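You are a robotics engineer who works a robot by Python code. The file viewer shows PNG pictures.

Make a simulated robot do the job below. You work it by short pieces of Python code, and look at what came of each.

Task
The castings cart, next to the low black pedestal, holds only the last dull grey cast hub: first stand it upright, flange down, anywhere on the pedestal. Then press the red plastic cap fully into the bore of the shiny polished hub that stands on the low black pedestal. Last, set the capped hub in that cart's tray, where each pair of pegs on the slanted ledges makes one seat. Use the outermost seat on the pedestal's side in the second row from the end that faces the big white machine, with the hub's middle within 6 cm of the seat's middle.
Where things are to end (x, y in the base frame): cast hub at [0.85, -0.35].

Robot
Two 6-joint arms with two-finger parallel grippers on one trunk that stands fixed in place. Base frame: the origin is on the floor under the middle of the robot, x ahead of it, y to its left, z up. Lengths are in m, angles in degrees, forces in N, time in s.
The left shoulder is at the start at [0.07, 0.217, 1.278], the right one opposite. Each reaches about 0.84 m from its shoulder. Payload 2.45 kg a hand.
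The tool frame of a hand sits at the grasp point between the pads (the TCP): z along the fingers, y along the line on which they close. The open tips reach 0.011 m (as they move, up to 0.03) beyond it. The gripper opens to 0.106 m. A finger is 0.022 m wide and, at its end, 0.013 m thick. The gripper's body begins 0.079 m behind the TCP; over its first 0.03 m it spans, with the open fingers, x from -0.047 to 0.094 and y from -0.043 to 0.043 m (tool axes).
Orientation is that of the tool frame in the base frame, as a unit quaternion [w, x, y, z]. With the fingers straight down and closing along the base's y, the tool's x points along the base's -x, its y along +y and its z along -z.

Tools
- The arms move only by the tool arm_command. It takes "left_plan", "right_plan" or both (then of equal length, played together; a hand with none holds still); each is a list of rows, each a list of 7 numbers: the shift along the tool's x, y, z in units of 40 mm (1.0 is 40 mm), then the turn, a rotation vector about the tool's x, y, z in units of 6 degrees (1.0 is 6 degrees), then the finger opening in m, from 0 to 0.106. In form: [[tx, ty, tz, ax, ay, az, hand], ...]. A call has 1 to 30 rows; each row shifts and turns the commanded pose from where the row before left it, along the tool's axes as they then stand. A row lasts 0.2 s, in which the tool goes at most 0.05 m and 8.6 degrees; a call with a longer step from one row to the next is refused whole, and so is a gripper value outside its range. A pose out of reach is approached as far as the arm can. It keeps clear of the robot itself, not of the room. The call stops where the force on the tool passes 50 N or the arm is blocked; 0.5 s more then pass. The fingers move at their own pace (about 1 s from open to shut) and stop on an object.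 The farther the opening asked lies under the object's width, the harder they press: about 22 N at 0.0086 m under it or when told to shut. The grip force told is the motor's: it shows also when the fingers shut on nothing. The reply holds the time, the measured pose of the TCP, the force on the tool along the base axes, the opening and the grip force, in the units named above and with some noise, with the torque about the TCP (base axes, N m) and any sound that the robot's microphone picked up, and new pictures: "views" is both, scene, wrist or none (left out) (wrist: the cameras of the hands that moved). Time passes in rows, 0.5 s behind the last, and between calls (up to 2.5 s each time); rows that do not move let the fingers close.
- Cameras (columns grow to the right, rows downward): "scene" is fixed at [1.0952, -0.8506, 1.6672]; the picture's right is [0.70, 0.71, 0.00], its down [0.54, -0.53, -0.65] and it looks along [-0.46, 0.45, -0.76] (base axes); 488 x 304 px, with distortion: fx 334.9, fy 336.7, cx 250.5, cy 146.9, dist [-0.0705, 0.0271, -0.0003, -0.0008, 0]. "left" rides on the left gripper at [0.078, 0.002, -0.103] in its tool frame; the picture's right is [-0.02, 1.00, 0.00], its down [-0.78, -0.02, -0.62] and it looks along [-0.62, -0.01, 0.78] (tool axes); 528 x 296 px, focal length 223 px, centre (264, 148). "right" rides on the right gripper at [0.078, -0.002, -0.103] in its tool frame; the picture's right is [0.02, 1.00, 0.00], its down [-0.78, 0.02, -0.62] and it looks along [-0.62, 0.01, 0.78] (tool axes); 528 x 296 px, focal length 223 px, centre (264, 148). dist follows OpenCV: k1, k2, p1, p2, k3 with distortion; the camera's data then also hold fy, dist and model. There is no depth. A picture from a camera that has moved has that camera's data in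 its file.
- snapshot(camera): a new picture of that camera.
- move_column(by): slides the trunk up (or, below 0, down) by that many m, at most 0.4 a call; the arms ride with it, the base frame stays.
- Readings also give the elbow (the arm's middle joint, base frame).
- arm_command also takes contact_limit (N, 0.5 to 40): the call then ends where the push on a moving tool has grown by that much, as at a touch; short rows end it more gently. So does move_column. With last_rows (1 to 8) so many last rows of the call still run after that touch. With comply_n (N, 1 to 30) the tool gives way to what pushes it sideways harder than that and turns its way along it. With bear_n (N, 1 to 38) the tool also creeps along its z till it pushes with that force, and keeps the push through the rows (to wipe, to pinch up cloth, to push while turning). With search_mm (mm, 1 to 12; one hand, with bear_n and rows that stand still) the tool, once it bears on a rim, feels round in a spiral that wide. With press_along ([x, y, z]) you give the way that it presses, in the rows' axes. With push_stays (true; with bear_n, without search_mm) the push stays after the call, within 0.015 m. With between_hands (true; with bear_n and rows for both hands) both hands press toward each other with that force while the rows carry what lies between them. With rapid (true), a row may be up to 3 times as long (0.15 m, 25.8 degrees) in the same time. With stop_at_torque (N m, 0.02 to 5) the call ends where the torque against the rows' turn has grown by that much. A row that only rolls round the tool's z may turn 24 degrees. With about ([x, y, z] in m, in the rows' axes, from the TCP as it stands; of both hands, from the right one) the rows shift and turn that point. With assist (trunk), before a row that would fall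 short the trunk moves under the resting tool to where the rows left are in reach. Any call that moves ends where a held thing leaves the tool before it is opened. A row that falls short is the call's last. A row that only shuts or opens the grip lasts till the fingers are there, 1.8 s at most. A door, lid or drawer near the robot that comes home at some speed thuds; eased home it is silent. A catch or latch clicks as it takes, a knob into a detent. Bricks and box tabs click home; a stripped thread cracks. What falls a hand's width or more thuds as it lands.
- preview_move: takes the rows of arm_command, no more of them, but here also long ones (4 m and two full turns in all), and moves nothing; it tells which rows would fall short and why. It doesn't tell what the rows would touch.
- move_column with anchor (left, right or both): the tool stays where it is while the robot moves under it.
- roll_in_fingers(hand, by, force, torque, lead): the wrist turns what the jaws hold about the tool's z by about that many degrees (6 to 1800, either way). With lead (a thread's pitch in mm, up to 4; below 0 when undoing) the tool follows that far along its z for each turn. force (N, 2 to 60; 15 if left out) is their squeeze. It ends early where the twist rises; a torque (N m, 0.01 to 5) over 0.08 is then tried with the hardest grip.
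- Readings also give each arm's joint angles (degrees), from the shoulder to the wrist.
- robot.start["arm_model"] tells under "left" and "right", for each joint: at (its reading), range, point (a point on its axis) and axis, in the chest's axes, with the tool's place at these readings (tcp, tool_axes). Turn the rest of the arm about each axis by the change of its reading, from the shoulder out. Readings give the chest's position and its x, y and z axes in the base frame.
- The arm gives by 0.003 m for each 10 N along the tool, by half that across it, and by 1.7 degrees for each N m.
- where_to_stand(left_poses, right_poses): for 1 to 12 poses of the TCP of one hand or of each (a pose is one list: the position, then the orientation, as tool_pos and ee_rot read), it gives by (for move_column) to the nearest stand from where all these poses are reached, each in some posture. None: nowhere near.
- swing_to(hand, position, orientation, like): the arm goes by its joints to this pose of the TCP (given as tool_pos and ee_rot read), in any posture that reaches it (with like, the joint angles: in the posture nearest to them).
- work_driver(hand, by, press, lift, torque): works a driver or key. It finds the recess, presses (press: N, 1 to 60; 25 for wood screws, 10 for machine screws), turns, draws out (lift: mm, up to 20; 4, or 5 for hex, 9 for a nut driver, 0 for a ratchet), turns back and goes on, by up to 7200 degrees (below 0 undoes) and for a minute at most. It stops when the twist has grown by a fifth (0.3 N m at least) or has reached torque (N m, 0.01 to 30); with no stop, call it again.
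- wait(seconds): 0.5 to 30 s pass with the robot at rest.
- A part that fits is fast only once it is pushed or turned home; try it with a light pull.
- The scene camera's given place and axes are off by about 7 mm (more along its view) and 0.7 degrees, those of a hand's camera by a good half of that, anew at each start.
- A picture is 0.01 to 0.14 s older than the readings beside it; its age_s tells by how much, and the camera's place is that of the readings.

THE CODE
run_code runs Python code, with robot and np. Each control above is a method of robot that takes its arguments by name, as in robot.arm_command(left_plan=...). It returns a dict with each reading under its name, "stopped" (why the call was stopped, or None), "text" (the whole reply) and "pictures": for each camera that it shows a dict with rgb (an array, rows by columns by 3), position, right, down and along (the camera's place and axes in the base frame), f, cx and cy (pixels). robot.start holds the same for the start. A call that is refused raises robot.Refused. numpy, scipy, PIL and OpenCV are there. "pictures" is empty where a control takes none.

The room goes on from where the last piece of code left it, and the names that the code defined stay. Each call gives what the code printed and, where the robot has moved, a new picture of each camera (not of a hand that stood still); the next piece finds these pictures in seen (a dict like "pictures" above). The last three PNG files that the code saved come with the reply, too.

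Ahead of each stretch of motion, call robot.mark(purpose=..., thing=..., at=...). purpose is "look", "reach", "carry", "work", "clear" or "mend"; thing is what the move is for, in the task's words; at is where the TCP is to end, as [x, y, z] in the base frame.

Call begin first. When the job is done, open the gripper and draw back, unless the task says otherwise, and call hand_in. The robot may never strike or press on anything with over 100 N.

Request:
begin()

```text
The code runs in /workdir/runs/start0.
time_s: 0.0
left_tool_pos: [0.641, 0.2153, 1.0235]
left_ee_rot: [0.0, 0.001, 1.0, 0.001]
left_force: [0.1, -0.6, 0.2]
left_moment: [0.0, -0.01, -0.01]
left_width: 0.1064
left_grasp_force: 0.1
left_joint angles: [55.6, 0.0, 0.0, 59.3, -0.1, -114.7, -0.1]
left_elbow: [0.3318, 0.213, 1.1326]
right_tool_pos: [0.422, -0.4356, 1.2136]
right_ee_rot: [0.0, 0.0, 1.0, -0.001]
right_force: [1.2, 0.7, -1.1]
right_moment: [0.01, 0.0, 0.01]
right_width: 0.1059
right_grasp_force: 0.1
right_joint angles: [1.9, 123.4, 0.0, 101.8, 123.2, -85.2, 9.9]
right_elbow: [0.0942, -0.4659, 1.4405]
trunk travel left (down, up): [-0.75, 0.19]
chest position: [0.0043, -0.0017, 1.2767]
chest axes: [[1.0, -0.0002, -0.0032], [0.0002, 1.0, 0.0011], [0.0032, -0.0011, 1.0]]
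at 0 s; pictures: scene, right, left
```

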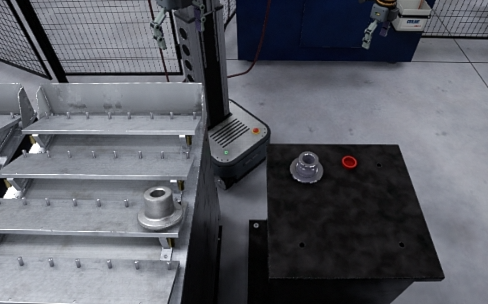

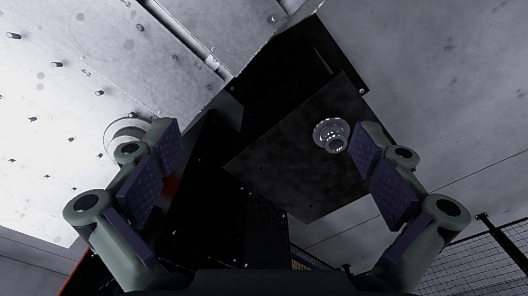

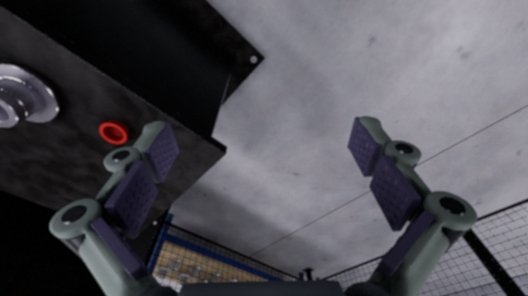

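```python
from PIL import Image
import cv2, json
S=robot.start
for k,v in S.items():
    if k!='pictures': print(k, v)
for c,p in S['pictures'].items():
    print(c,{k:v for k,v in p.items() if k!='rgb'})
def up(p,name,s=3,box=None):
    a=p['rgb'] if isinstance(p,dict) else p
    im=Image.fromarray(a.astype(np.uint8))
    if box: im=im.crop(box)
    im=im.resize((im.width*s,im.height*s),Image.BICUBIC); im.save(name)
up(S['pictures']['scene'],'s.png',3)
up(S['pictures']['right'],'r.png',3)
up(S['pictures']['left'],'l.png',3)
```

```text
stopped None
text time_s: 0.0
left_tool_pos: [0.641, 0.2153, 1.0235]
left_ee_rot: [0.0, 0.001, 1.0, 0.001]
left_force: [0.1, -0.6, 0.2]
left_moment: [0.0, -0.01, -0.01]
left_width: 0.1064
left_grasp_force: 0.1
left_joint angles: [55.6, 0.0, 0.0, 59.3, -0.1, -114.7, -0.1]
left_elbow: [0.3318, 0.213, 1.1326]
right_tool_pos: [0.422, -0.4356, 1.2136]
right_ee_rot: [0.0, 0.0, 1.0, -0.001]
right_force: [1.2, 0.7, -1.1]
right_moment: [0.01, 0.0, 0.01]
right_width: 0.1059
right_grasp_force: 0.1
right_joint angles: [1.9, 123.4, 0.0, 101.8, 123.2, -85.2, 9.9]
right_elbow: [0.0942, -0.4659, 1.4405]
trunk travel left (down, up): [-0.75, 0.19]
chest position: [0.0043, -0.0017, 1.2767]
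chest axes: [[1.0, -0.0002, -0.0032], [0.0002, 1.0, 0.0011], [0.0032, -0.0011, 1.0]]
time_s 0.0
left_tool_pos [0.641, 0.2153, 1.0235]
left_ee_rot [0.0, 0.001, 1.0, 0.001]
left_force [0.1, -0.6, 0.2]
left_moment [0.0, -0.01, -0.01]
left_width 0.1064
left_grasp_force 0.1
left_joint angles [55.6, 0.0, 0.0, 59.3, -0.1, -114.7, -0.1]
left_elbow [0.3318, 0.213, 1.1326]
right_tool_pos [0.422, -0.4356, 1.2136]
right_ee_rot [0.0, 0.0, 1.0, -0.001]
right_force [1.2, 0.7, -1.1]
right_moment [0.01, 0.0, 0.01]
right_width 0.1059
right_grasp_force 0.1
right_joint angles [1.9, 123.4, 0.0, 101.8, 123.2, -85.2, 9.9]
right_elbow [0.0942, -0.4659, 1.4405]
trunk travel left (down, up) [-0.75, 0.19]
chest position [0.0043, -0.0017, 1.2767]
chest axes [[1.0, -0.0002, -0.0032], [0.0002, 1.0, 0.0011], [0.0032, -0.0011, 1.0]]
arm_model {'left': {'at': [55.58, -0.03, 0.0, 59.28, -0.07, -114.74, -0.1], 'range': [[-66.0, 170.0], [-23.0, 147.0], [0.0, 0.0], [2.0, 144.0], [-164.0, 164.0], [-115.0, 55.0], [-172.0, 172.0]], 'point': [[0.0659, 0.149, 0.0005], [0.0659, 0.218, 0.0004], [0.1397, 0.2179, -0.0498], [0.3286, 0.2177, -0.1426], [0.4346, 0.2177, -0.1257], [0.6332, 0.2177, -0.0329], [0.6335, 0.2177, -0.0879]], 'axis': [[0.0, -1.0, 0.0011], [0.5627, 0.0009, 0.8267], [0.0, 0.0, 0.0], [-0.0004, -1.0, 0.0014], [-0.906, -0.0002, -0.4232], [0.0001, -1.0, 0.0003], [-0.0052, 0.0003, 1.0]], 'slides': [False, False, False, False, False, False, False], 'tcp': [0.6344, 0.2177, -0.2499], 'tool_axes': [[-1.0, 0.0017, -0.0052], [0.0017, 1.0, -0.0003], [0.0052, -0.0003, -1.0]]}, 'right': {'at': [1.86, 123.43, 0.0, 101.83, 123.15, -85.22, 9.89], 'range': [[-66.0, 170.0], [-23.0, 147.0], [0.0, 0.0], [2.0, 144.0], [-164.0, 164.0], [-115.0, 55.0], [-172.0, 172.0]], 'point': [[0.0659, -0.1463, 0.0008], [0.0659, -0.2153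, 0.0009], [0.0642, -0.2898, 0.0501], [0.0896, -0.4635, 0.1661], [0.1965, -0.47, 0.1742], [0.4118, -0.4325, 0.1571], [0.4121, -0.4326, 0.1021]], 'axis': [[0.0, -1.0, 0.0011], [-0.9994, 0.0, -0.0357], [0.0, 0.0, 0.0], [-0.0298, 0.5519, 0.8334], [0.9822, 0.1711, -0.0781], [0.1717, -0.9851, 0.0022], [0.0055, -0.0013, -1.0]], 'slides': [False, False, False, False, False, False, False], 'tcp': [0.413, -0.4328, -0.0599], 'tool_axes': [[-1.0, 0.0, -0.0055], [0.0, 1.0, -0.0013], [0.0055, -0.0013, -1.0]]}}
scene {'position': array([ 1.0952, -0.8506,  1.6672]), 'right': array([0.7008, 0.7134, 0.    ]), 'down': array([ 0.5432, -0.5336, -0.6482]), 'along': array([-0.4624,  0.4543, -0.7615]), 'f': 334.9, 'cx': 250.5, 'cy': 146.9, 'fy': 336.7, 'dist': array([-0.0705,  0.0271, -0.0003, -0.0008,  0.    ]), 'model': 'radial', 'age_s': 0.015}
right {'position': array([ 0.3429, -0.4371,  1.3166]), 'right': array([-2.110e-02,  9.998e-01, -4.000e-04]), 'down': array([0.7827, 0.0167, 0.6222]), 'along': array([ 0.622 ,  0.0129, -0.7829]), 'f': 223.1, 'cx': 264.0, 'cy': 148.0, 'age_s': 0.042}
left {'position': array([0.563 , 0.2171, 1.1259]), 'right': array([2.280e-02, 9.997e-01, 6.000e-04]), 'down': array([ 0.7847, -0.0183,  0.6196]), 'along': array([ 0.6195, -0.0136, -0.7849]), 'f': 223.1, 'cx': 264.0, 'cy': 148.0, 'age_s': 0.025}
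at 0 s; pictures: s.png, r.png, l.png
```

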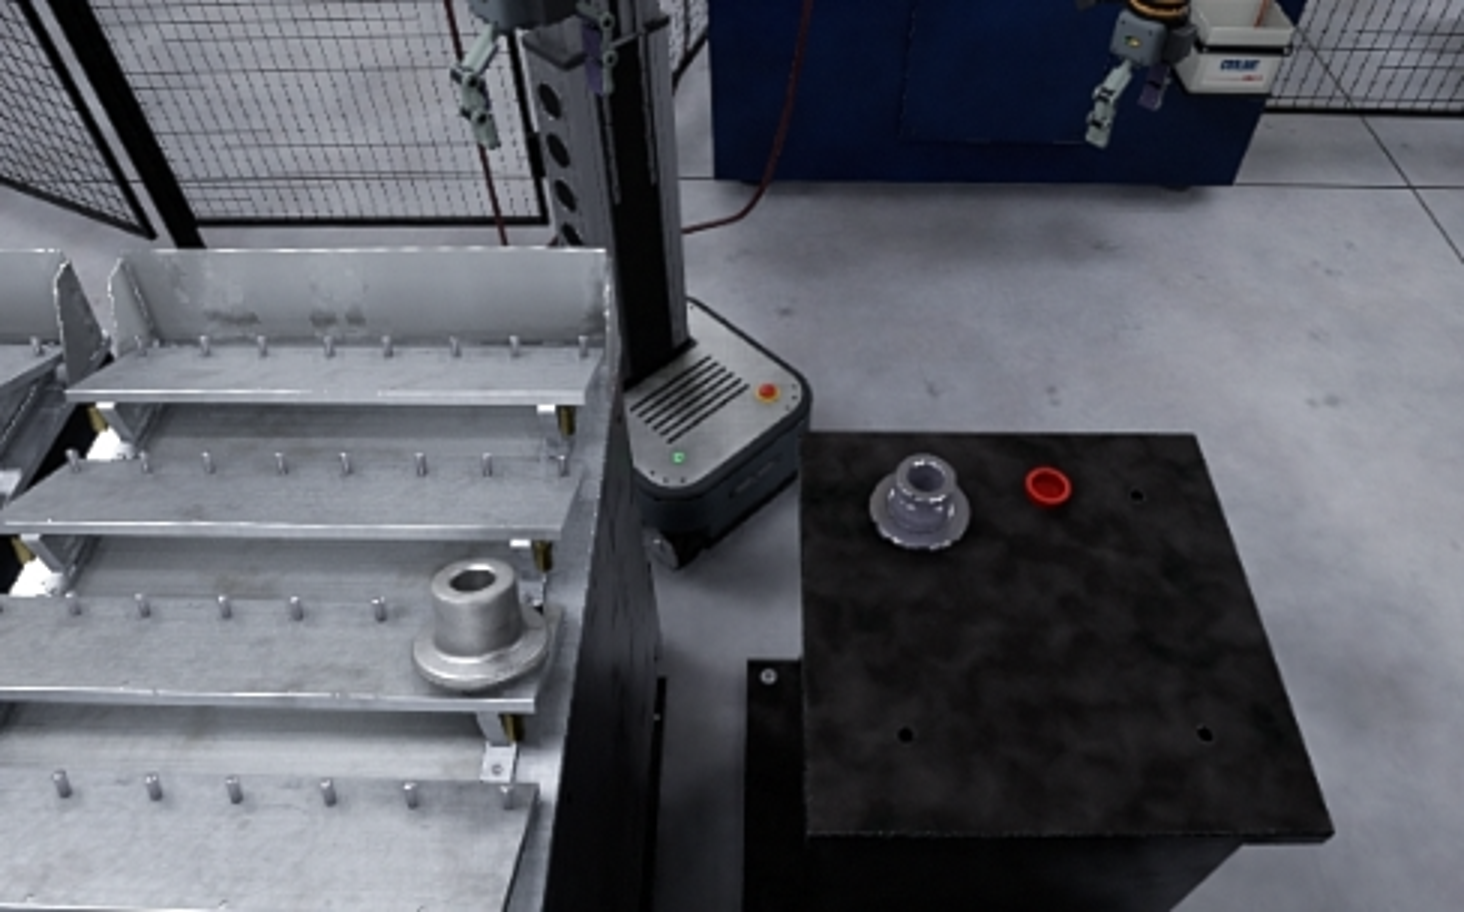

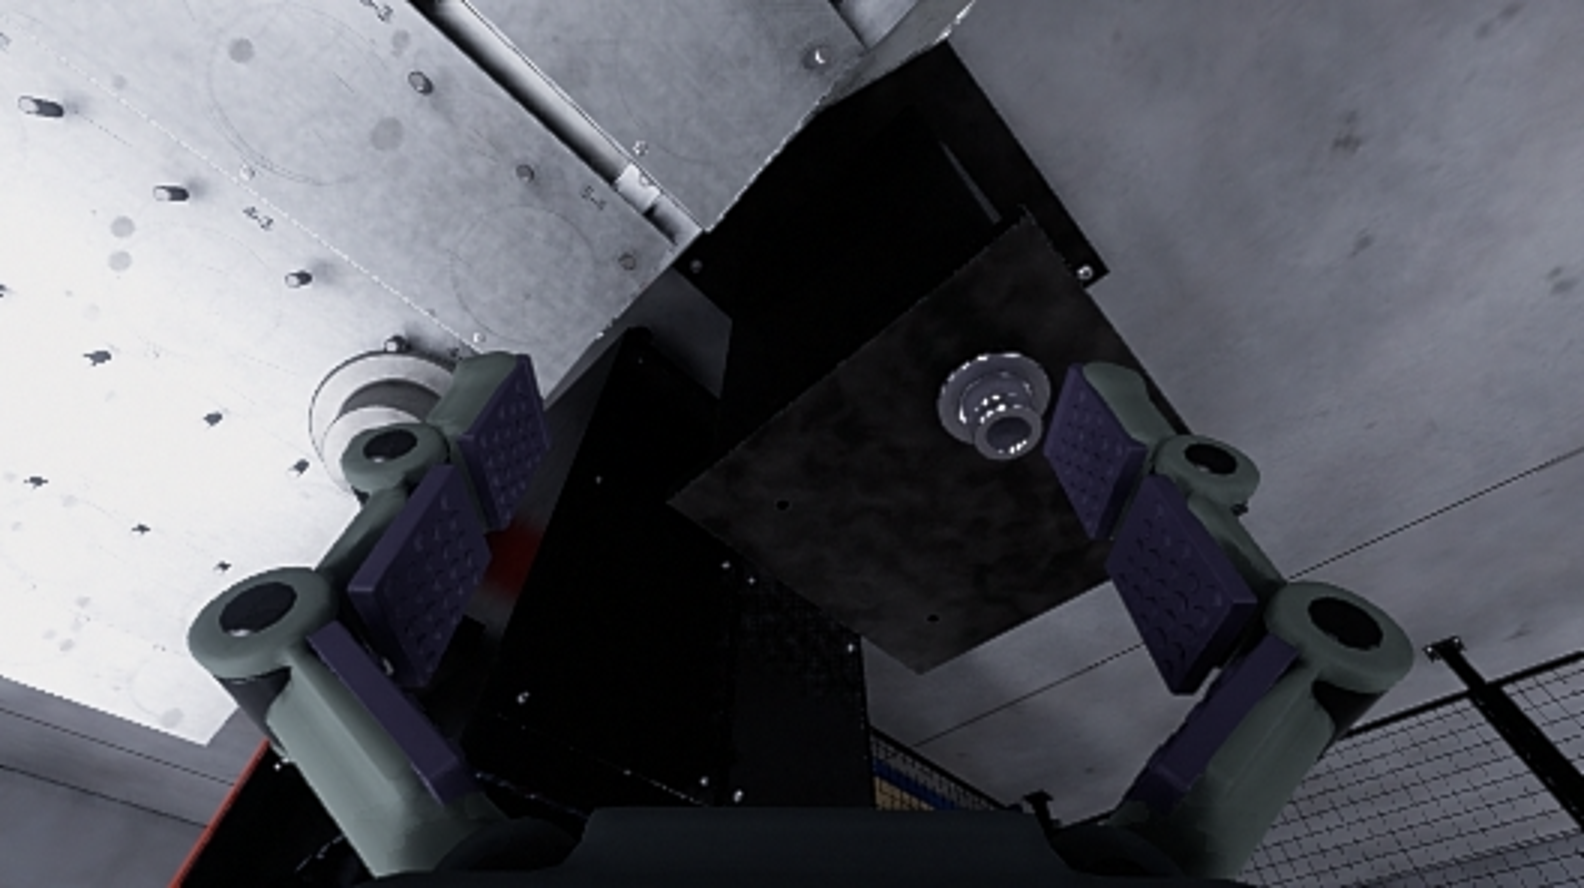

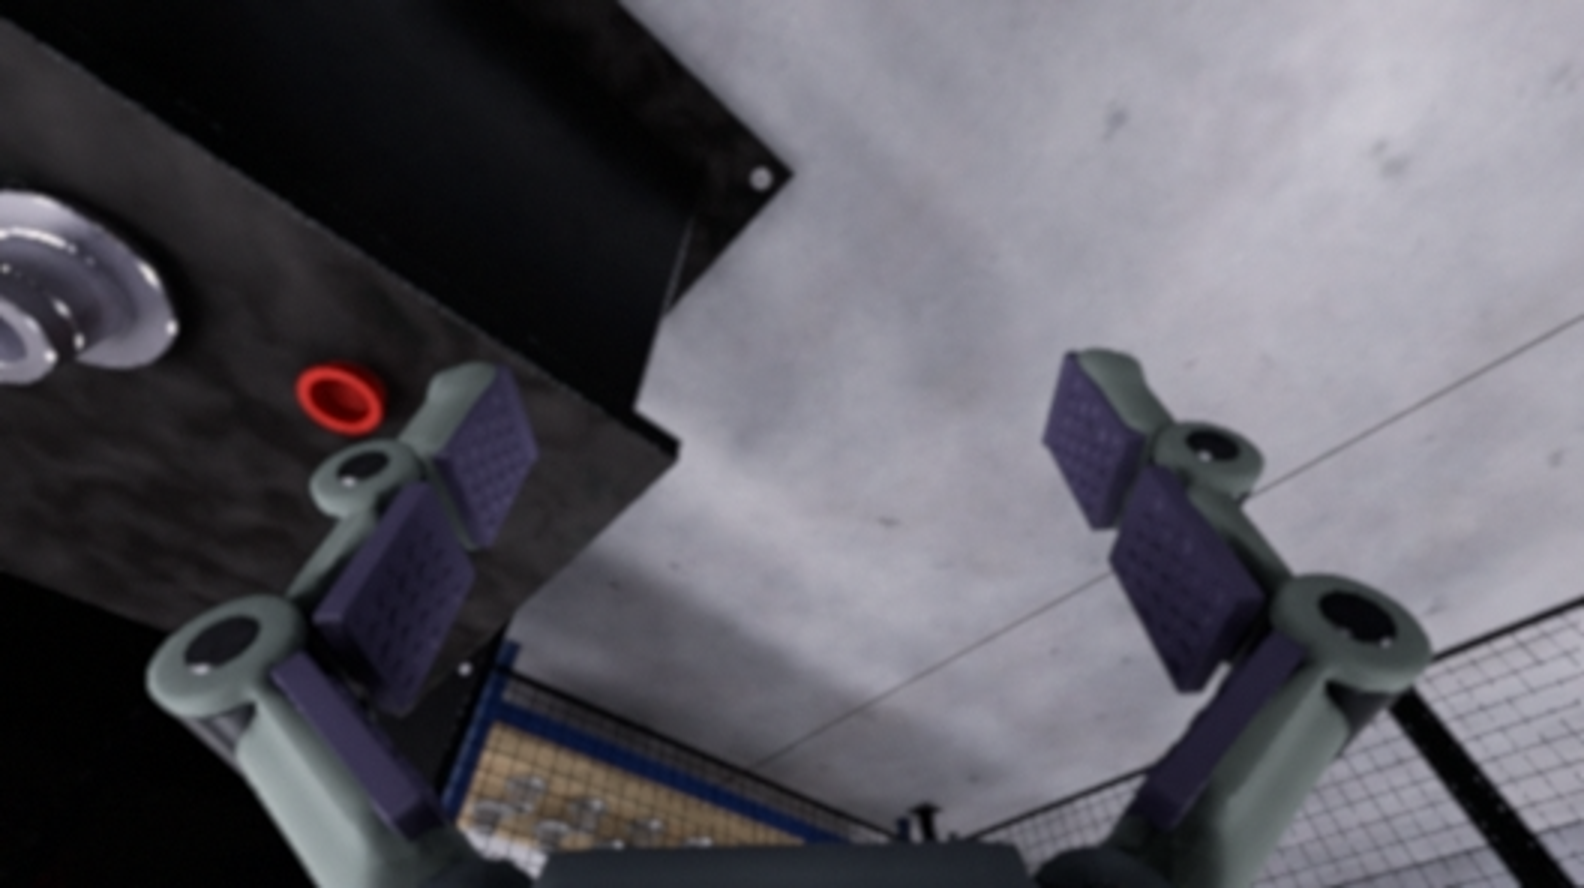

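```python
np.set_printoptions(precision=4,suppress=True,linewidth=160)
from scipy.spatial.transform import Rotation as Rot
from scipy.optimize import least_squares
def ray(p,u,v):
    f=p['f']; fy=p.get('fy',f)
    if 'dist' in p:
        K=np.array([[f,0,p['cx']],[0,fy,p['cy']],[0,0,1]])
        x,y=cv2.undistortPoints(np.array([[[u,v]]],float),K,np.array(p['dist'])).ravel()
    else: x,y=(u-p['cx'])/f,(v-p['cy'])/fy
    d=x*np.array(p['right'])+y*np.array(p['down'])+np.array(p['along'])
    return np.array(p['position']),d/np.linalg.norm(d)
def proj(p,P):
    P=np.atleast_2d(P)-np.array(p['position'])
    z=P@np.array(p['along']); x=P@np.array(p['right'])/z; y=P@np.array(p['down'])/z
    if 'dist' in p:
        k1,k2,p1,p2,k3=p['dist']; r2=x*x+y*y; g=1+k1*r2+k2*r2*r2+k3*r2**3
        x,y=x*g+2*p1*x*y+p2*(r2+2*x*x), y*g+p1*(r2+2*y*y)+2*p2*x*y
    return np.c_[p['f']*x+p['cx'],p.get('fy',p['f'])*y+p['cy']]
def tri(*obs):
    A=np.zeros((3,3));b=np.zeros(3)
    for p,u,v in obs:
        o,d=ray(p,u,v); M=np.eye(3)-np.outer(d,d); A+=M; b+=M@o
    X=np.linalg.solve(A,b)
    return X,[np.round(proj(p,X)[0]-[u,v],1).tolist() for p,u,v in obs]
def onz(p,u,v,z):
    o,d=ray(p,u,v); return o+d*(z-o[2])/d[2]
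s0,r0,l0=[S['pictures'][k] for k in('scene','right','left')]
t=lambda p,u,v:(p,u/3,v/3)
print('corner A',tri(t(s0,800,432),t(r0,1025,210)))
print('corner D',tri(t(s0,807,835),t(r0,667,500)))
print('corner C',tri(t(s0,1333,835),t(r0,922,672),t(l0,515,612)))
print('corner B',tri(t(s0,1196,435),t(l0,680,447)))
print('cap',tri(t(s0,1048,484),t(l0,340,400)))
print('hub top',tri(t(s0,926,477),t(r0,1008,434)))
print('hole1',tri(t(s0,906,735),t(r0,783,506)))
print('hole2',tri(t(s0,1205,734),t(r0,933,618)))
def avg(cam,n=6):
    ps=[robot.snapshot(camera=cam)['pictures'][cam] for i in range(n)]
    p=dict(ps[-1]); p['rgb']=np.mean([q['rgb'].astype(float) for q in ps],0); return p
sA=avg('scene',6); rA=avg('right',6); lA=avg('left',4)
def gam(a,g): return 255*(np.clip(a,0,255)/255)**g
up(gam(rA['rgb'],0.45),'r.png',3)
up(gam(rA['rgb'],2.2),'r2.png',5,(0,0,330,200))
up(gam(sA['rgb'],0.7),'s.png',3)
```

```text
corner A (array([ 0.548 , -0.2248,  0.7122]), [[0.5, -0.3], [-0.7, -0.4]])
corner D (array([ 0.903 , -0.582 ,  0.7215]), [[1.7, -0.8], [-1.3, -0.6]])
corner C (array([ 1.2846, -0.1776,  0.633 ]), [[3.7, 2.8], [4.3, -13.3], [-8.3, 15.3]])
corner B (array([0.9   , 0.1242, 0.7099]), [[-2.0, 0.4], [1.8, 2.5]])
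cap (array([ 0.8223, -0.1   ,  0.7433]), [[-1.0, -0.1], [1.4, 1.4]])
hub top (array([ 0.7381, -0.2215,  0.7935]), [[1.2, -1.1], [-1.7, -0.9]])
hole1 (array([ 0.9048, -0.4413,  0.7264]), [[1.7, -1.0], [-1.4, -0.7]])
hole2 (array([ 1.1175, -0.2269,  0.7264]), [[1.6, -1.4], [-1.3, -0.8]])
at 0 s; pictures: r.png, r2.png, s.png
```

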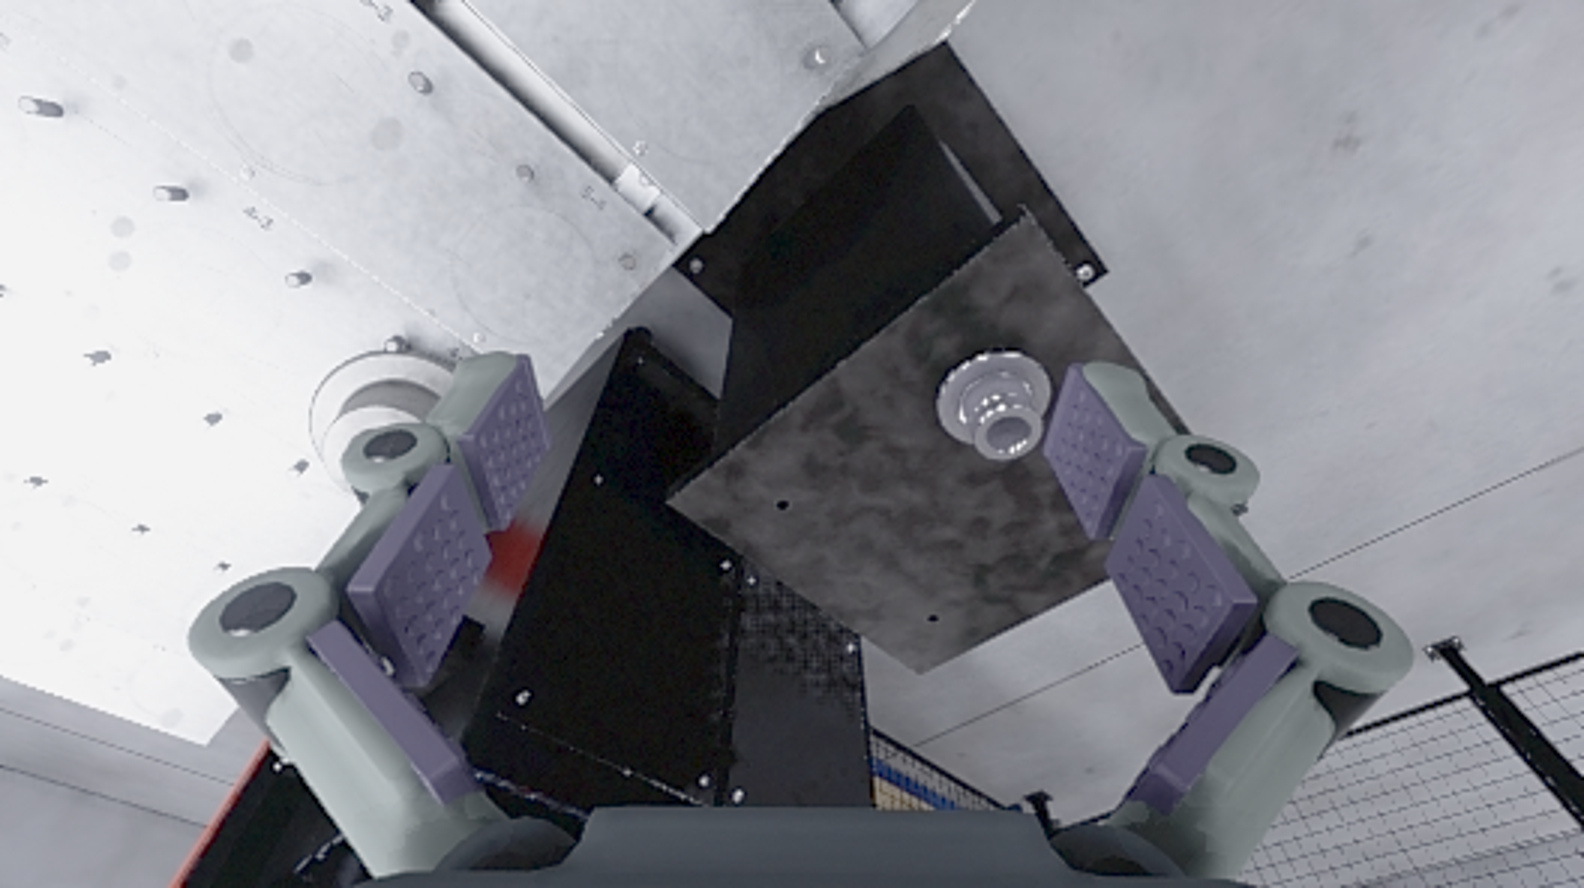

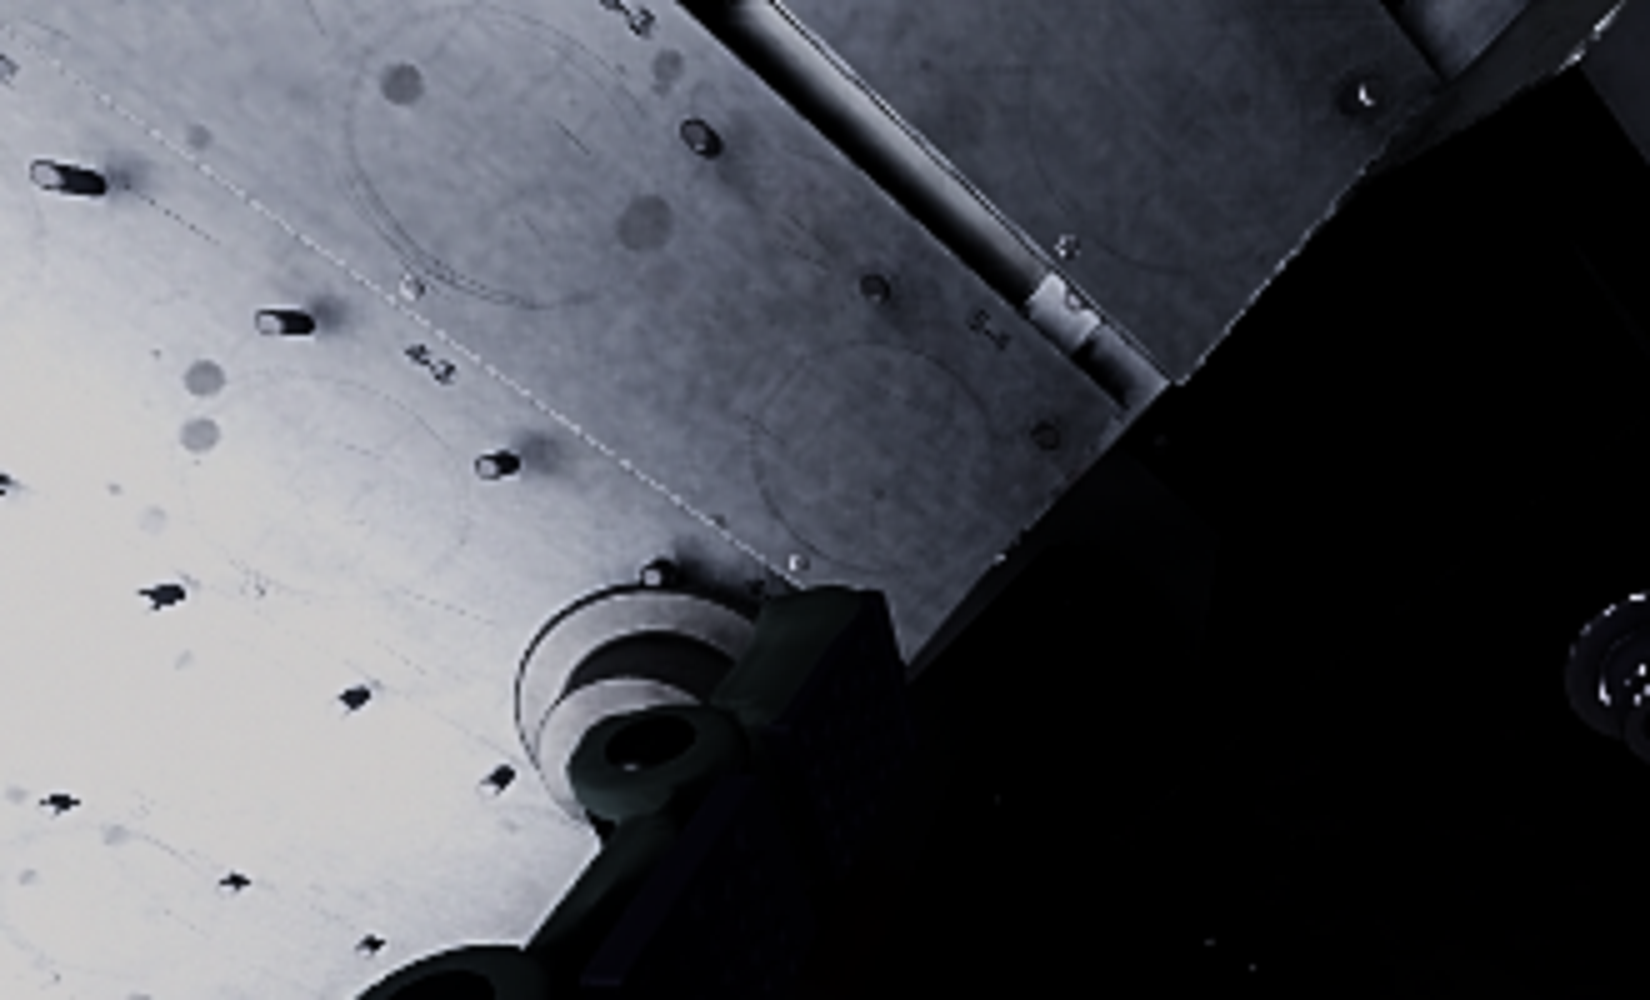

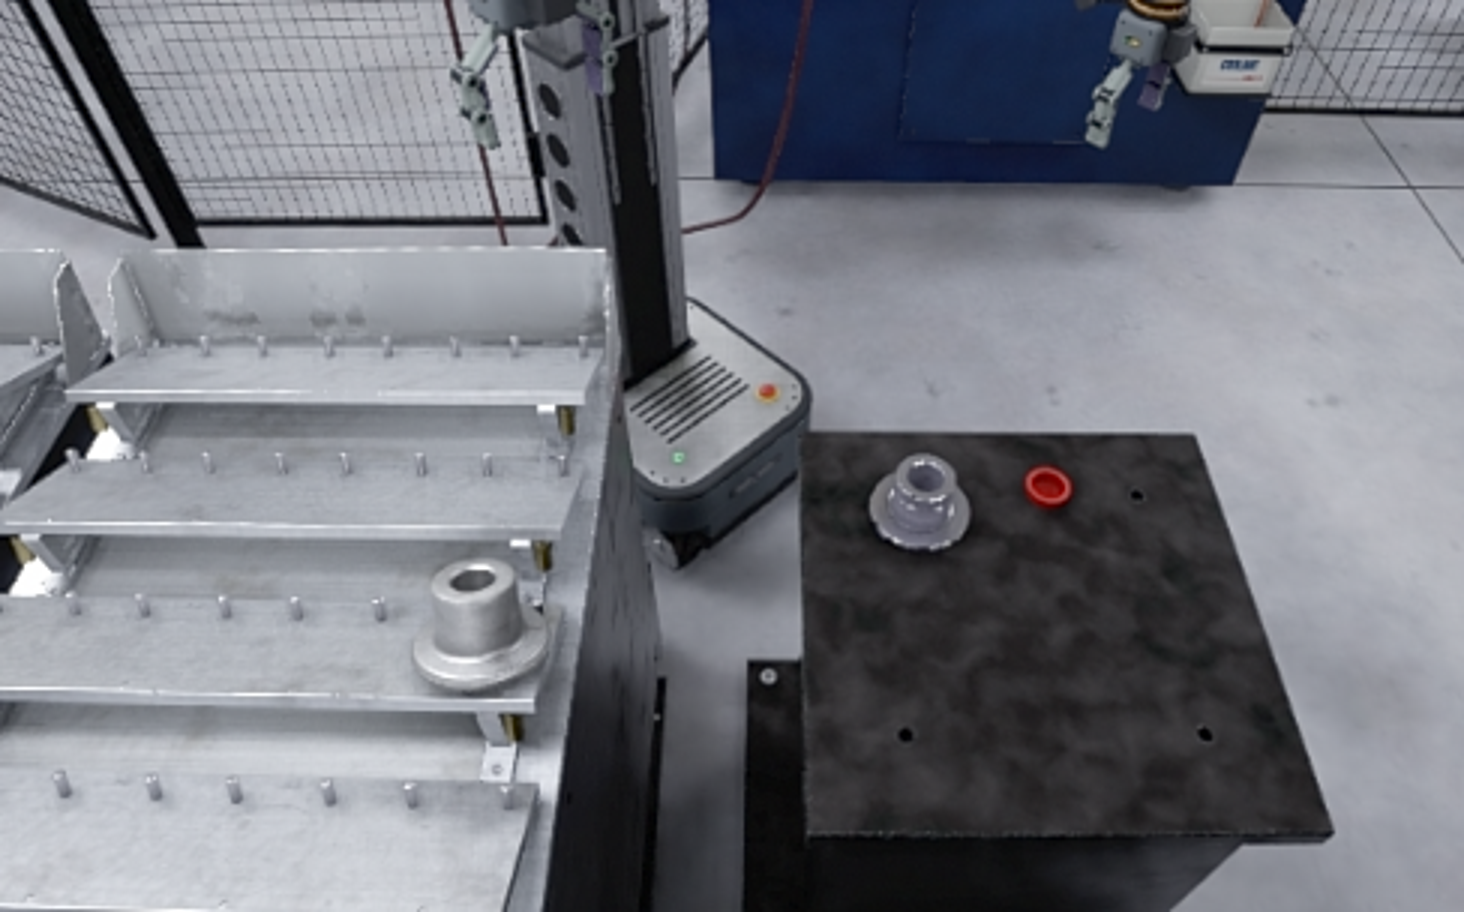

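```python
from PIL import ImageDraw
def zoom(p,name,box,s=10,g=1.0,pts=None,grid=10,curves=None):
    a=gam(p['rgb'].astype(float),g)
    im=Image.fromarray(np.clip(a,0,255).astype(np.uint8)).crop(box)
    im=im.resize((im.width*s,im.height*s),Image.BICUBIC)
    d=ImageDraw.Draw(im)
    X=lambda u:(u+0.5-box[0])*s; Y=lambda v:(v+0.5-box[1])*s
    if grid:
        for u in range((box[0]//grid+1)*grid,box[2],grid):
            d.line([X(u),0,X(u),8],fill=(255,255,0)); d.text((X(u)+2,8),str(u),fill=(255,200,0))
            for v in range((box[1]//grid+1)*grid,box[3],grid):
                d.ellipse([X(u)-1,Y(v)-1,X(u)+1,Y(v)+1],fill=(0,200,255))
        for v in range((box[1]//grid+1)*grid,box[3],grid):
            d.line([0,Y(v),8,Y(v)],fill=(255,255,0)); d.text((10,Y(v)-5),str(v),fill=(255,200,0))
    if pts is not None:
        for u,v in pts: d.ellipse([X(u)-3,Y(v)-3,X(u)+3,Y(v)+3],outline=(0,255,0))
    if curves is not None:
        for c in curves: d.line([(X(u),Y(v)) for u,v in c],fill=(0,255,0),width=1)
    im.save(name)
zoom(sA,'a.png',(100,130,220,280),8,1.3)
zoom(sA,'b.png',(260,135,410,200),10,0.8)
zoom(rA,'c.png',(295,60,375,165),10,0.7)
print(onz(s0,715/3,182/3,0),onz(s0,1235/3,185/3,0))
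```

```text
[-0.6642  0.7348  0.    ] [0.3701 1.7939 0.    ]
at 0 s; pictures: a.png, b.png, c.png
```

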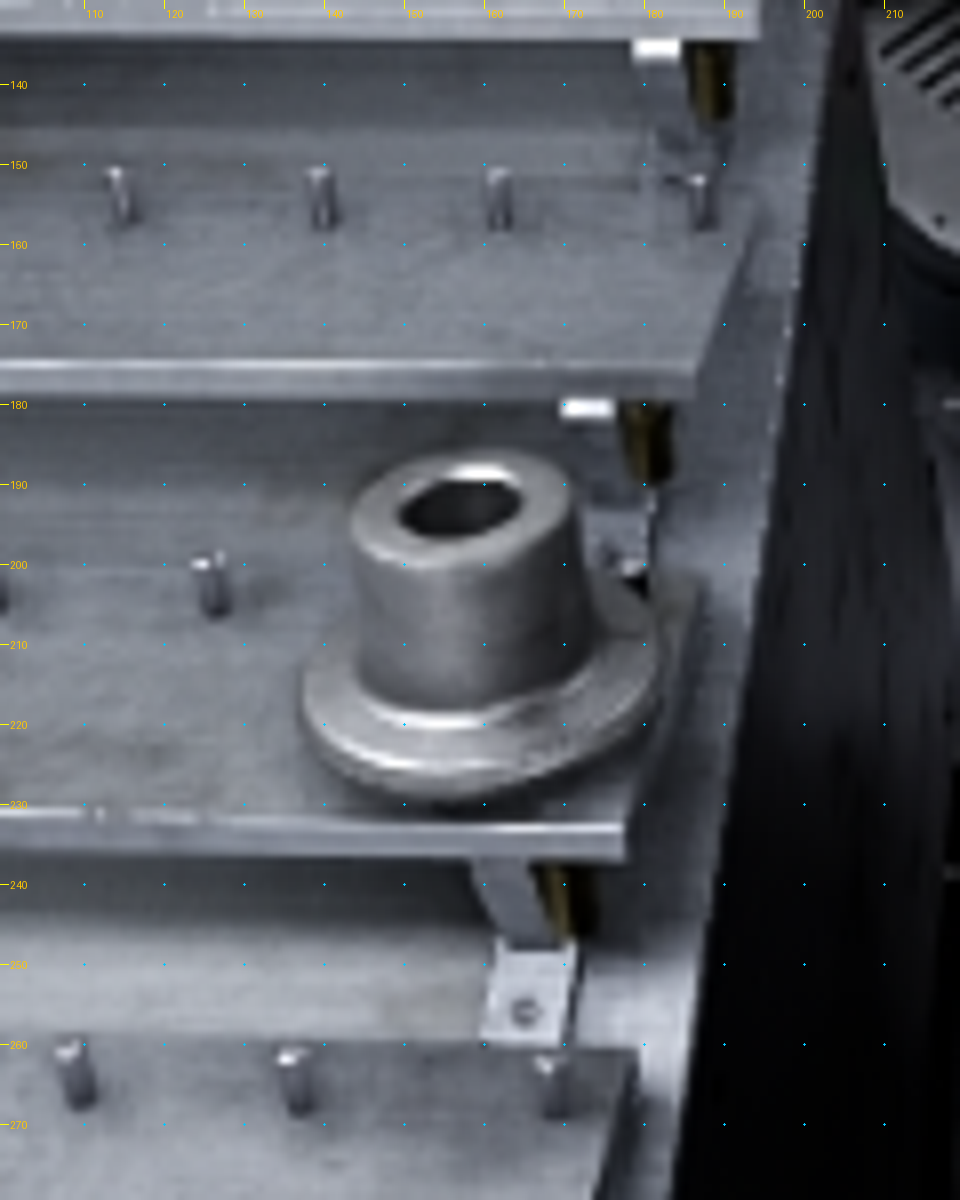

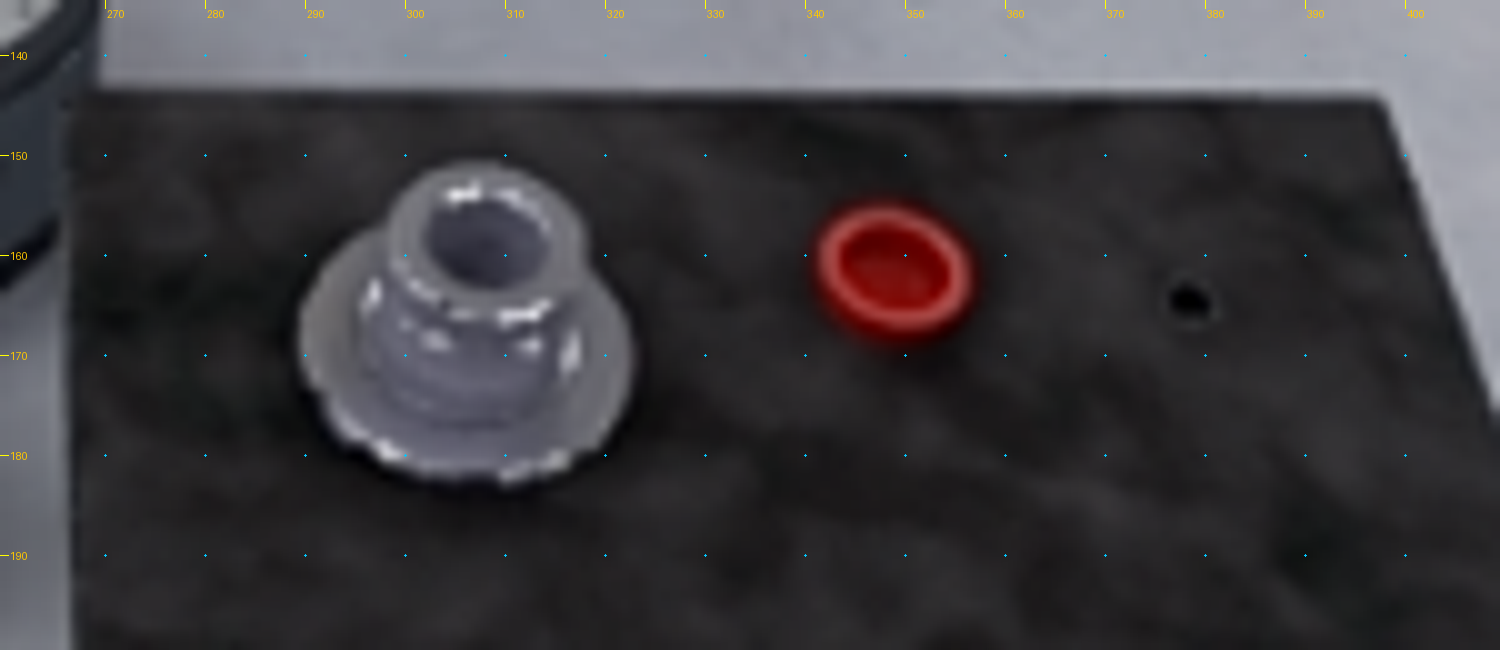

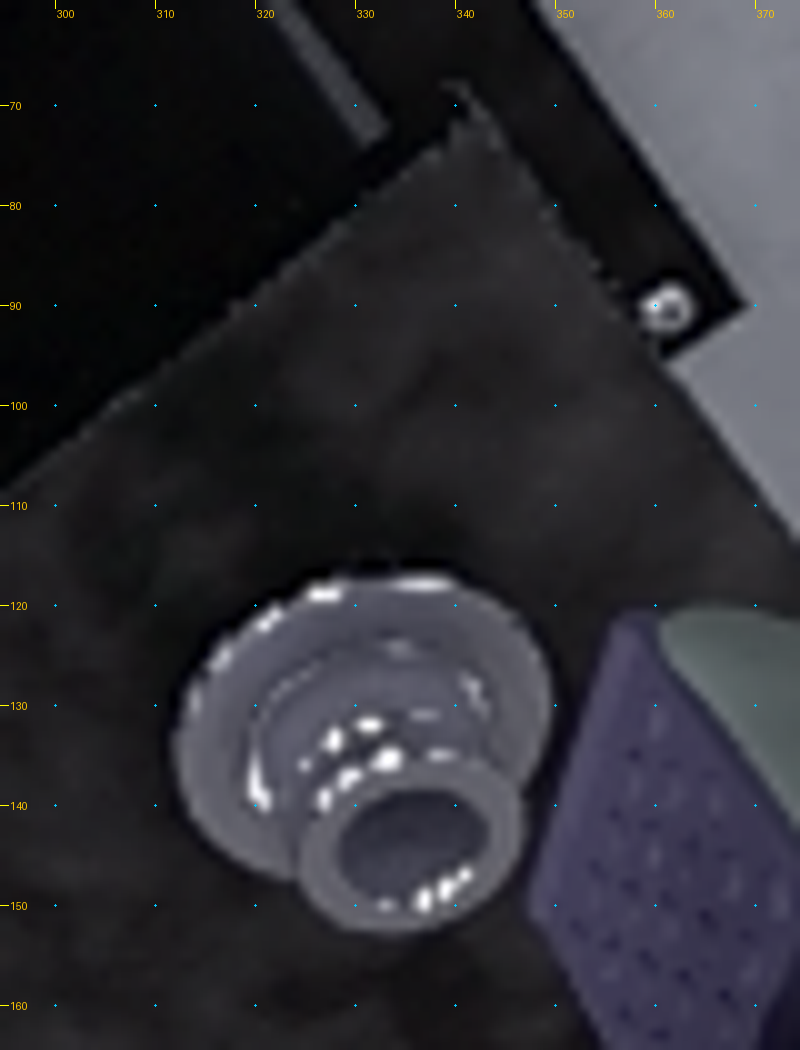

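```python
a8=lambda x,y:(s0,100+x/8,130+y/8)
r5=lambda x,y:(r0,x/5,y/5)
print('5-8 top',tri(a8(699,177),r5(1046,438)))
print('5-7 top',tri(a8(498,174),r5(873,289)))
print('5-6 top',tri(a8(320,173),r5(696,135)))
print('5-6 base',tri(a8(326,225),r5(707,146)))
print('4-6 top',tri(a8(210,562),r5(490,467)))
print('4-6 base',tri(a8(216,610),r5(508,464)))
print('4-5 top',tri(t(s0,294,599),r5(268,323)))
print('4-4 top',tri(t(s0,222,598),r5(45,175)))
print('3-7 top',tri(a8(293,1055),r5(490,788)))
print('3-6 top',tri(a8(72,1050),r5(347,703)))
print('6-8 top',tri(t(s0,582,339),r5(1367,95)))
print('ledge5 hi corner',tri(a8(700,366),r5(907,667)))
print('ledge6 hi corner',tri(t(s0,587,392),r5(1182,383)))
print('ledge5 lo corner',tri(a8(762,185),r5(1128,410)))
zoom(rA,'c.png',(80,80,200,180),10,1.5)
```

```text
5-8 top (array([ 0.5198, -0.5417,  0.908 ]), [[1.0, -0.2], [-1.5, -0.8]])
5-7 top (array([ 0.466 , -0.595 ,  0.9077]), [[0.7, -0.0], [-1.2, -0.6]])
5-6 top (array([ 0.4185, -0.6422,  0.9067]), [[0.7, 0.0], [-1.3, -0.7]])
5-6 base (array([ 0.4252, -0.649 ,  0.888 ]), [[0.8, 0.0], [-1.4, -0.8]])
4-6 top (array([ 0.537 , -0.7602,  0.9081]), [[0.8, 0.0], [-1.2, -0.4]])
4-6 base (array([ 0.5431, -0.7661,  0.8916]), [[1.1, 0.1], [-1.6, -0.5]])
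4-5 top (array([ 0.4827, -0.8147,  0.9087]), [[0.5, 0.1], [-1.0, -0.4]])
4-4 top (array([ 0.4354, -0.8618,  0.9081]), [[0.4, 0.1], [-0.8, -0.3]])
3-7 top (array([ 0.7018, -0.8309,  0.9117]), [[1.1, -0.0], [-1.2, -0.3]])
3-6 top (array([ 0.6542, -0.8771,  0.9085]), [[1.3, 0.0], [-1.6, -0.3]])
6-8 top (array([ 0.4018, -0.4239,  0.9066]), [[1.0, -0.3], [-1.9, -1.2]])
ledge5 hi corner (array([ 0.6077, -0.6041,  0.9381]), [[1.0, -0.2], [-1.2, -0.5]])
ledge6 hi corner (array([ 0.4885, -0.4839,  0.9325]), [[0.5, -0.1], [-0.8, -0.4]])
ledge5 lo corner (array([ 0.5189, -0.5147,  0.8802]), [[1.3, -0.3], [-1.8, -1.0]])
at 0 s; pictures: c.png
```

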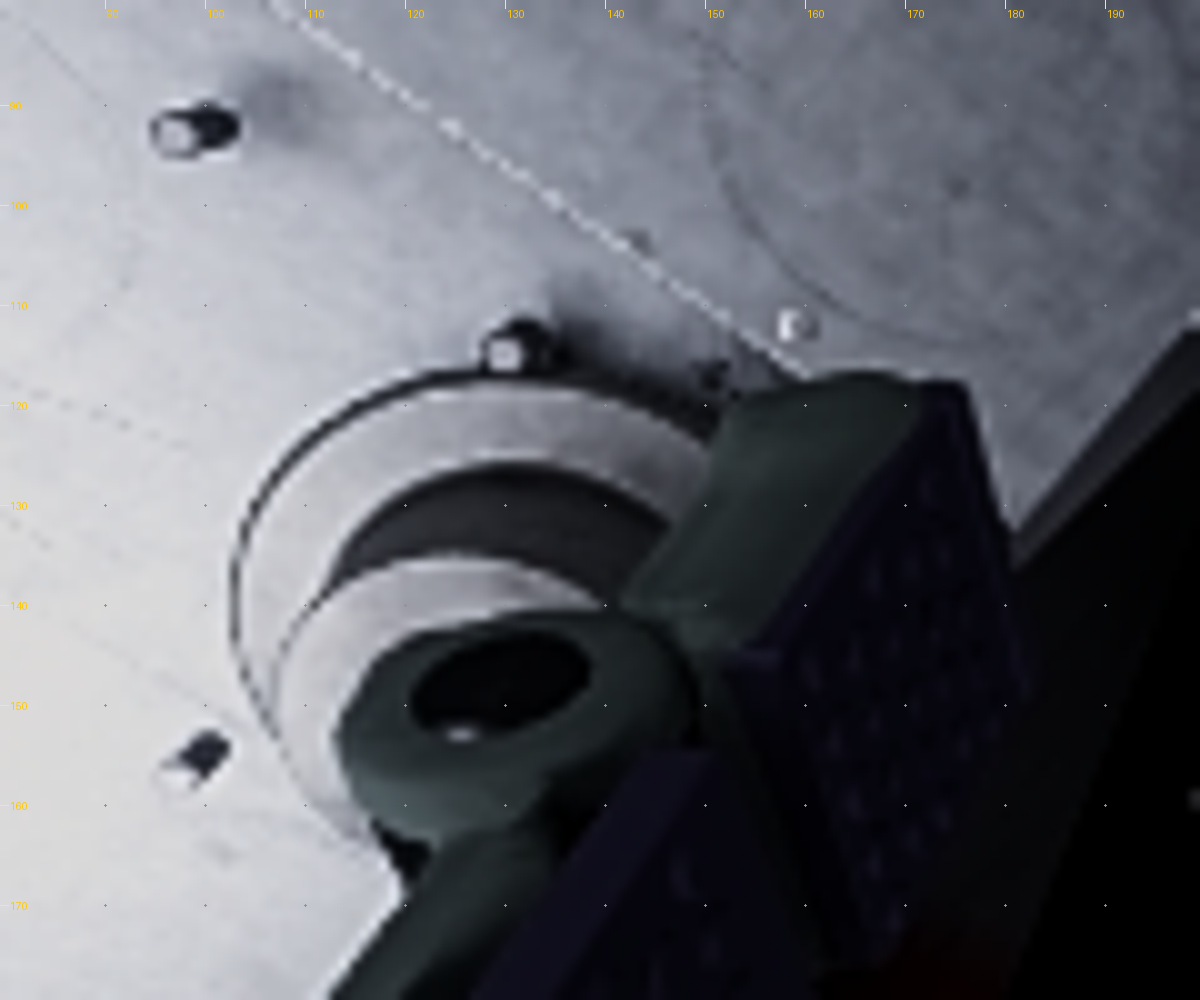

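```python
def corr(p,x):
    # x: 3 shifts (m) along cam axes, 3 rotations (rad) about cam axes
    Rm=np.c_[p['right'],p['down'],p['along']]
    q=dict(p); q['position']=np.array(p['position'])+Rm@x[:3]
    R2=Rm@Rot.from_rotvec(x[3:]).as_matrix()
    q['right'],q['down'],q['along']=R2.T
    return q
b10=lambda x,y:(260+x/10,135+y/10)
A8=lambda x,y:(100+x/8,130+y/8)
R5=lambda x,y:(x/5,y/5)
T3=lambda x,y:(x/3,y/3)
# peg tops (row, idx): scene, right
pegS={(5,8):A8(699,177),(5,7):A8(498,174),(5,6):A8(320,173),(5,5):A8(118,172),(4,6):A8(210,562),(4,5):T3(294,599),(4,4):T3(222,598),(3,8):A8(550,1060),(3,7):A8(293,1055),(3,6):A8(72,1050),(6,8):T3(582,339),(6,7):T3(514,339),(6,6):T3(455,339),(5,4):T3(280,455),(5,3):T3(206,455),(5,2):T3(143,454),(5,1):T3(71,453),(3,5):T3(233,778),(3,4):T3(151,776),(3,3):T3(59,774)}
pegR={(5,8):R5(1046,438),(5,7):R5(873,289),(5,6):R5(696,135),(4,7):(130.5,115.5),(4,6):(97.5,93.5),(4,5):R5(268,323),(4,4):R5(45,175),(3,7):R5(490,788),(3,6):R5(347,703),(6,8):R5(1367,95)}
pedpts=[dict(s=(266.8,143.8),r=(342.3,71.5)),dict(s=T3(807,833),r=T3(667,500)),dict(s=T3(1333,833),r=T3(922,672)),dict(s=(397.8,144.6),l=T3(679,446)),dict(s=T3(906,735),r=T3(783,506)),dict(s=T3(1205,734),r=T3(933,618))]
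free=[dict(s=b10(487,242),r=(295+413/10,60+845/10)),dict(s=b10(895,267),l=T3(340,400)),dict(r=(361.6,90.8),l=None),dict(s=T3(768,677),r=None)]
free=free[:2]
def pegpos(g,row,i):
    x0,y0,z0,yaw,pr,pp,ps=g
    e=np.array([np.cos(yaw),np.sin(yaw),0]);h=np.array([np.sin(yaw),-np.cos(yaw),0])
    k=8-i
    return np.array([x0,y0,z0])+h*pr*(5-row)-e*((k//2)*ps+(k%2)*pp)
def res(x):
    cs=dict(s=corr(s0,x[0:6]),r=corr(r0,x[6:12]),l=corr(l0,x[12:18]))
    g=x[18:25]; zp=x[25]; out=[]
    out+=list(x[0:3]/[.005,.005,.01])+list(x[3:6]/np.radians(.5))
    for o in(6,12): out+=list(x[o:o+3]/.003)+list(x[o+3:o+6]/np.radians(.35))
    for k,uv in pegS.items(): out+=list((proj(cs['s'],pegpos(g,*k))[0]-uv)/.5)
    for k,uv in pegR.items(): out+=list((proj(cs['r'],pegpos(g,*k))[0]-uv)/.5)
    j=26
    for d in pedpts:
        P=[x[j],x[j+1],zp]; j+=2
        for c,uv in d.items(): out+=list((proj(cs[c],P)[0]-uv)/.6)
    for d in free:
        P=x[j:j+3]; j+=3
        for c,uv in d.items(): out+=list((proj(cs[c],P)[0]-uv)/.5)
    return np.array(out)
x0=np.r_[np.zeros(18),.52,-.54,.908,np.pi/4,.167,.076,.143,.72,np.concatenate([onz(s0,*d['s'],.72)[:2] for d in pedpts]),.738,-.22,.79,.82,-.1,.74]
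o=least_squares(res,x0,loss='soft_l1'); xb=o.x
sd=np.sqrt(np.diag(np.linalg.inv(o.jac.T@o.jac)))
print(o.cost); print(xb[:18].reshape(3,6)); print('grid',xb[18:25],sd[18:25],'zp',xb[25],sd[25]); print(xb[26:38].reshape(-1,2)); print(xb[38:].reshape(-1,3), sd[38:])
cS,cR,cL=xb[0:6],xb[6:12],xb[12:18]
sc,rc,lc=corr(sA,cS),corr(rA,cR),corr(lA,cL)
for nm,a,b in [('5hi',A8(700,366),R5(907,667)),('6hi',T3(587,392),R5(1182,383)),('5lo',A8(762,185),R5(1128,410)),('56base',A8(326,225),R5(707,146))]:
    print(nm,tri((sc,*a),(rc,*b)))
```

```text
14.450700900559626
[[ 0.0037 -0.0032  0.0022  0.002  -0.0055  0.0008]
 [-0.0023 -0.0039  0.0009  0.0086 -0.0034  0.0012]
 [ 0.0005  0.0025 -0.0006 -0.0067  0.0005  0.0006]]
grid [ 0.5133 -0.5414  0.9086  0.7837  0.1655  0.0763  0.1428] [0.0038 0.0038 0.0052 0.0048 0.0013 0.0008 0.0013] zp 0.7186868387722338 0.006541830166292542
[[ 0.5425 -0.228 ]
 [ 0.8936 -0.5818]
 [ 1.2496 -0.2273]
 [ 0.8931  0.1221]
 [ 0.8967 -0.4412]
 [ 1.1104 -0.2269]]
[[ 0.731  -0.2222  0.7906]
 [ 0.8218 -0.0995  0.7484]] [0.0045 0.0039 0.0065 0.005  0.0043 0.0056]
5hi (array([ 0.5998, -0.6033,  0.9375]), [[-0.2, 0.0], [0.3, 0.1]])
6hi (array([ 0.4819, -0.4841,  0.9342]), [[-0.5, 0.1], [0.8, 0.4]])
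5lo (array([ 0.5117, -0.5149,  0.8813]), [[0.3, -0.1], [-0.4, -0.2]])
56base (array([ 0.4183, -0.6482,  0.89  ]), [[0.2, 0.0], [-0.3, -0.2]])
at 0 s; pictures: none, as the robot has not moved
```

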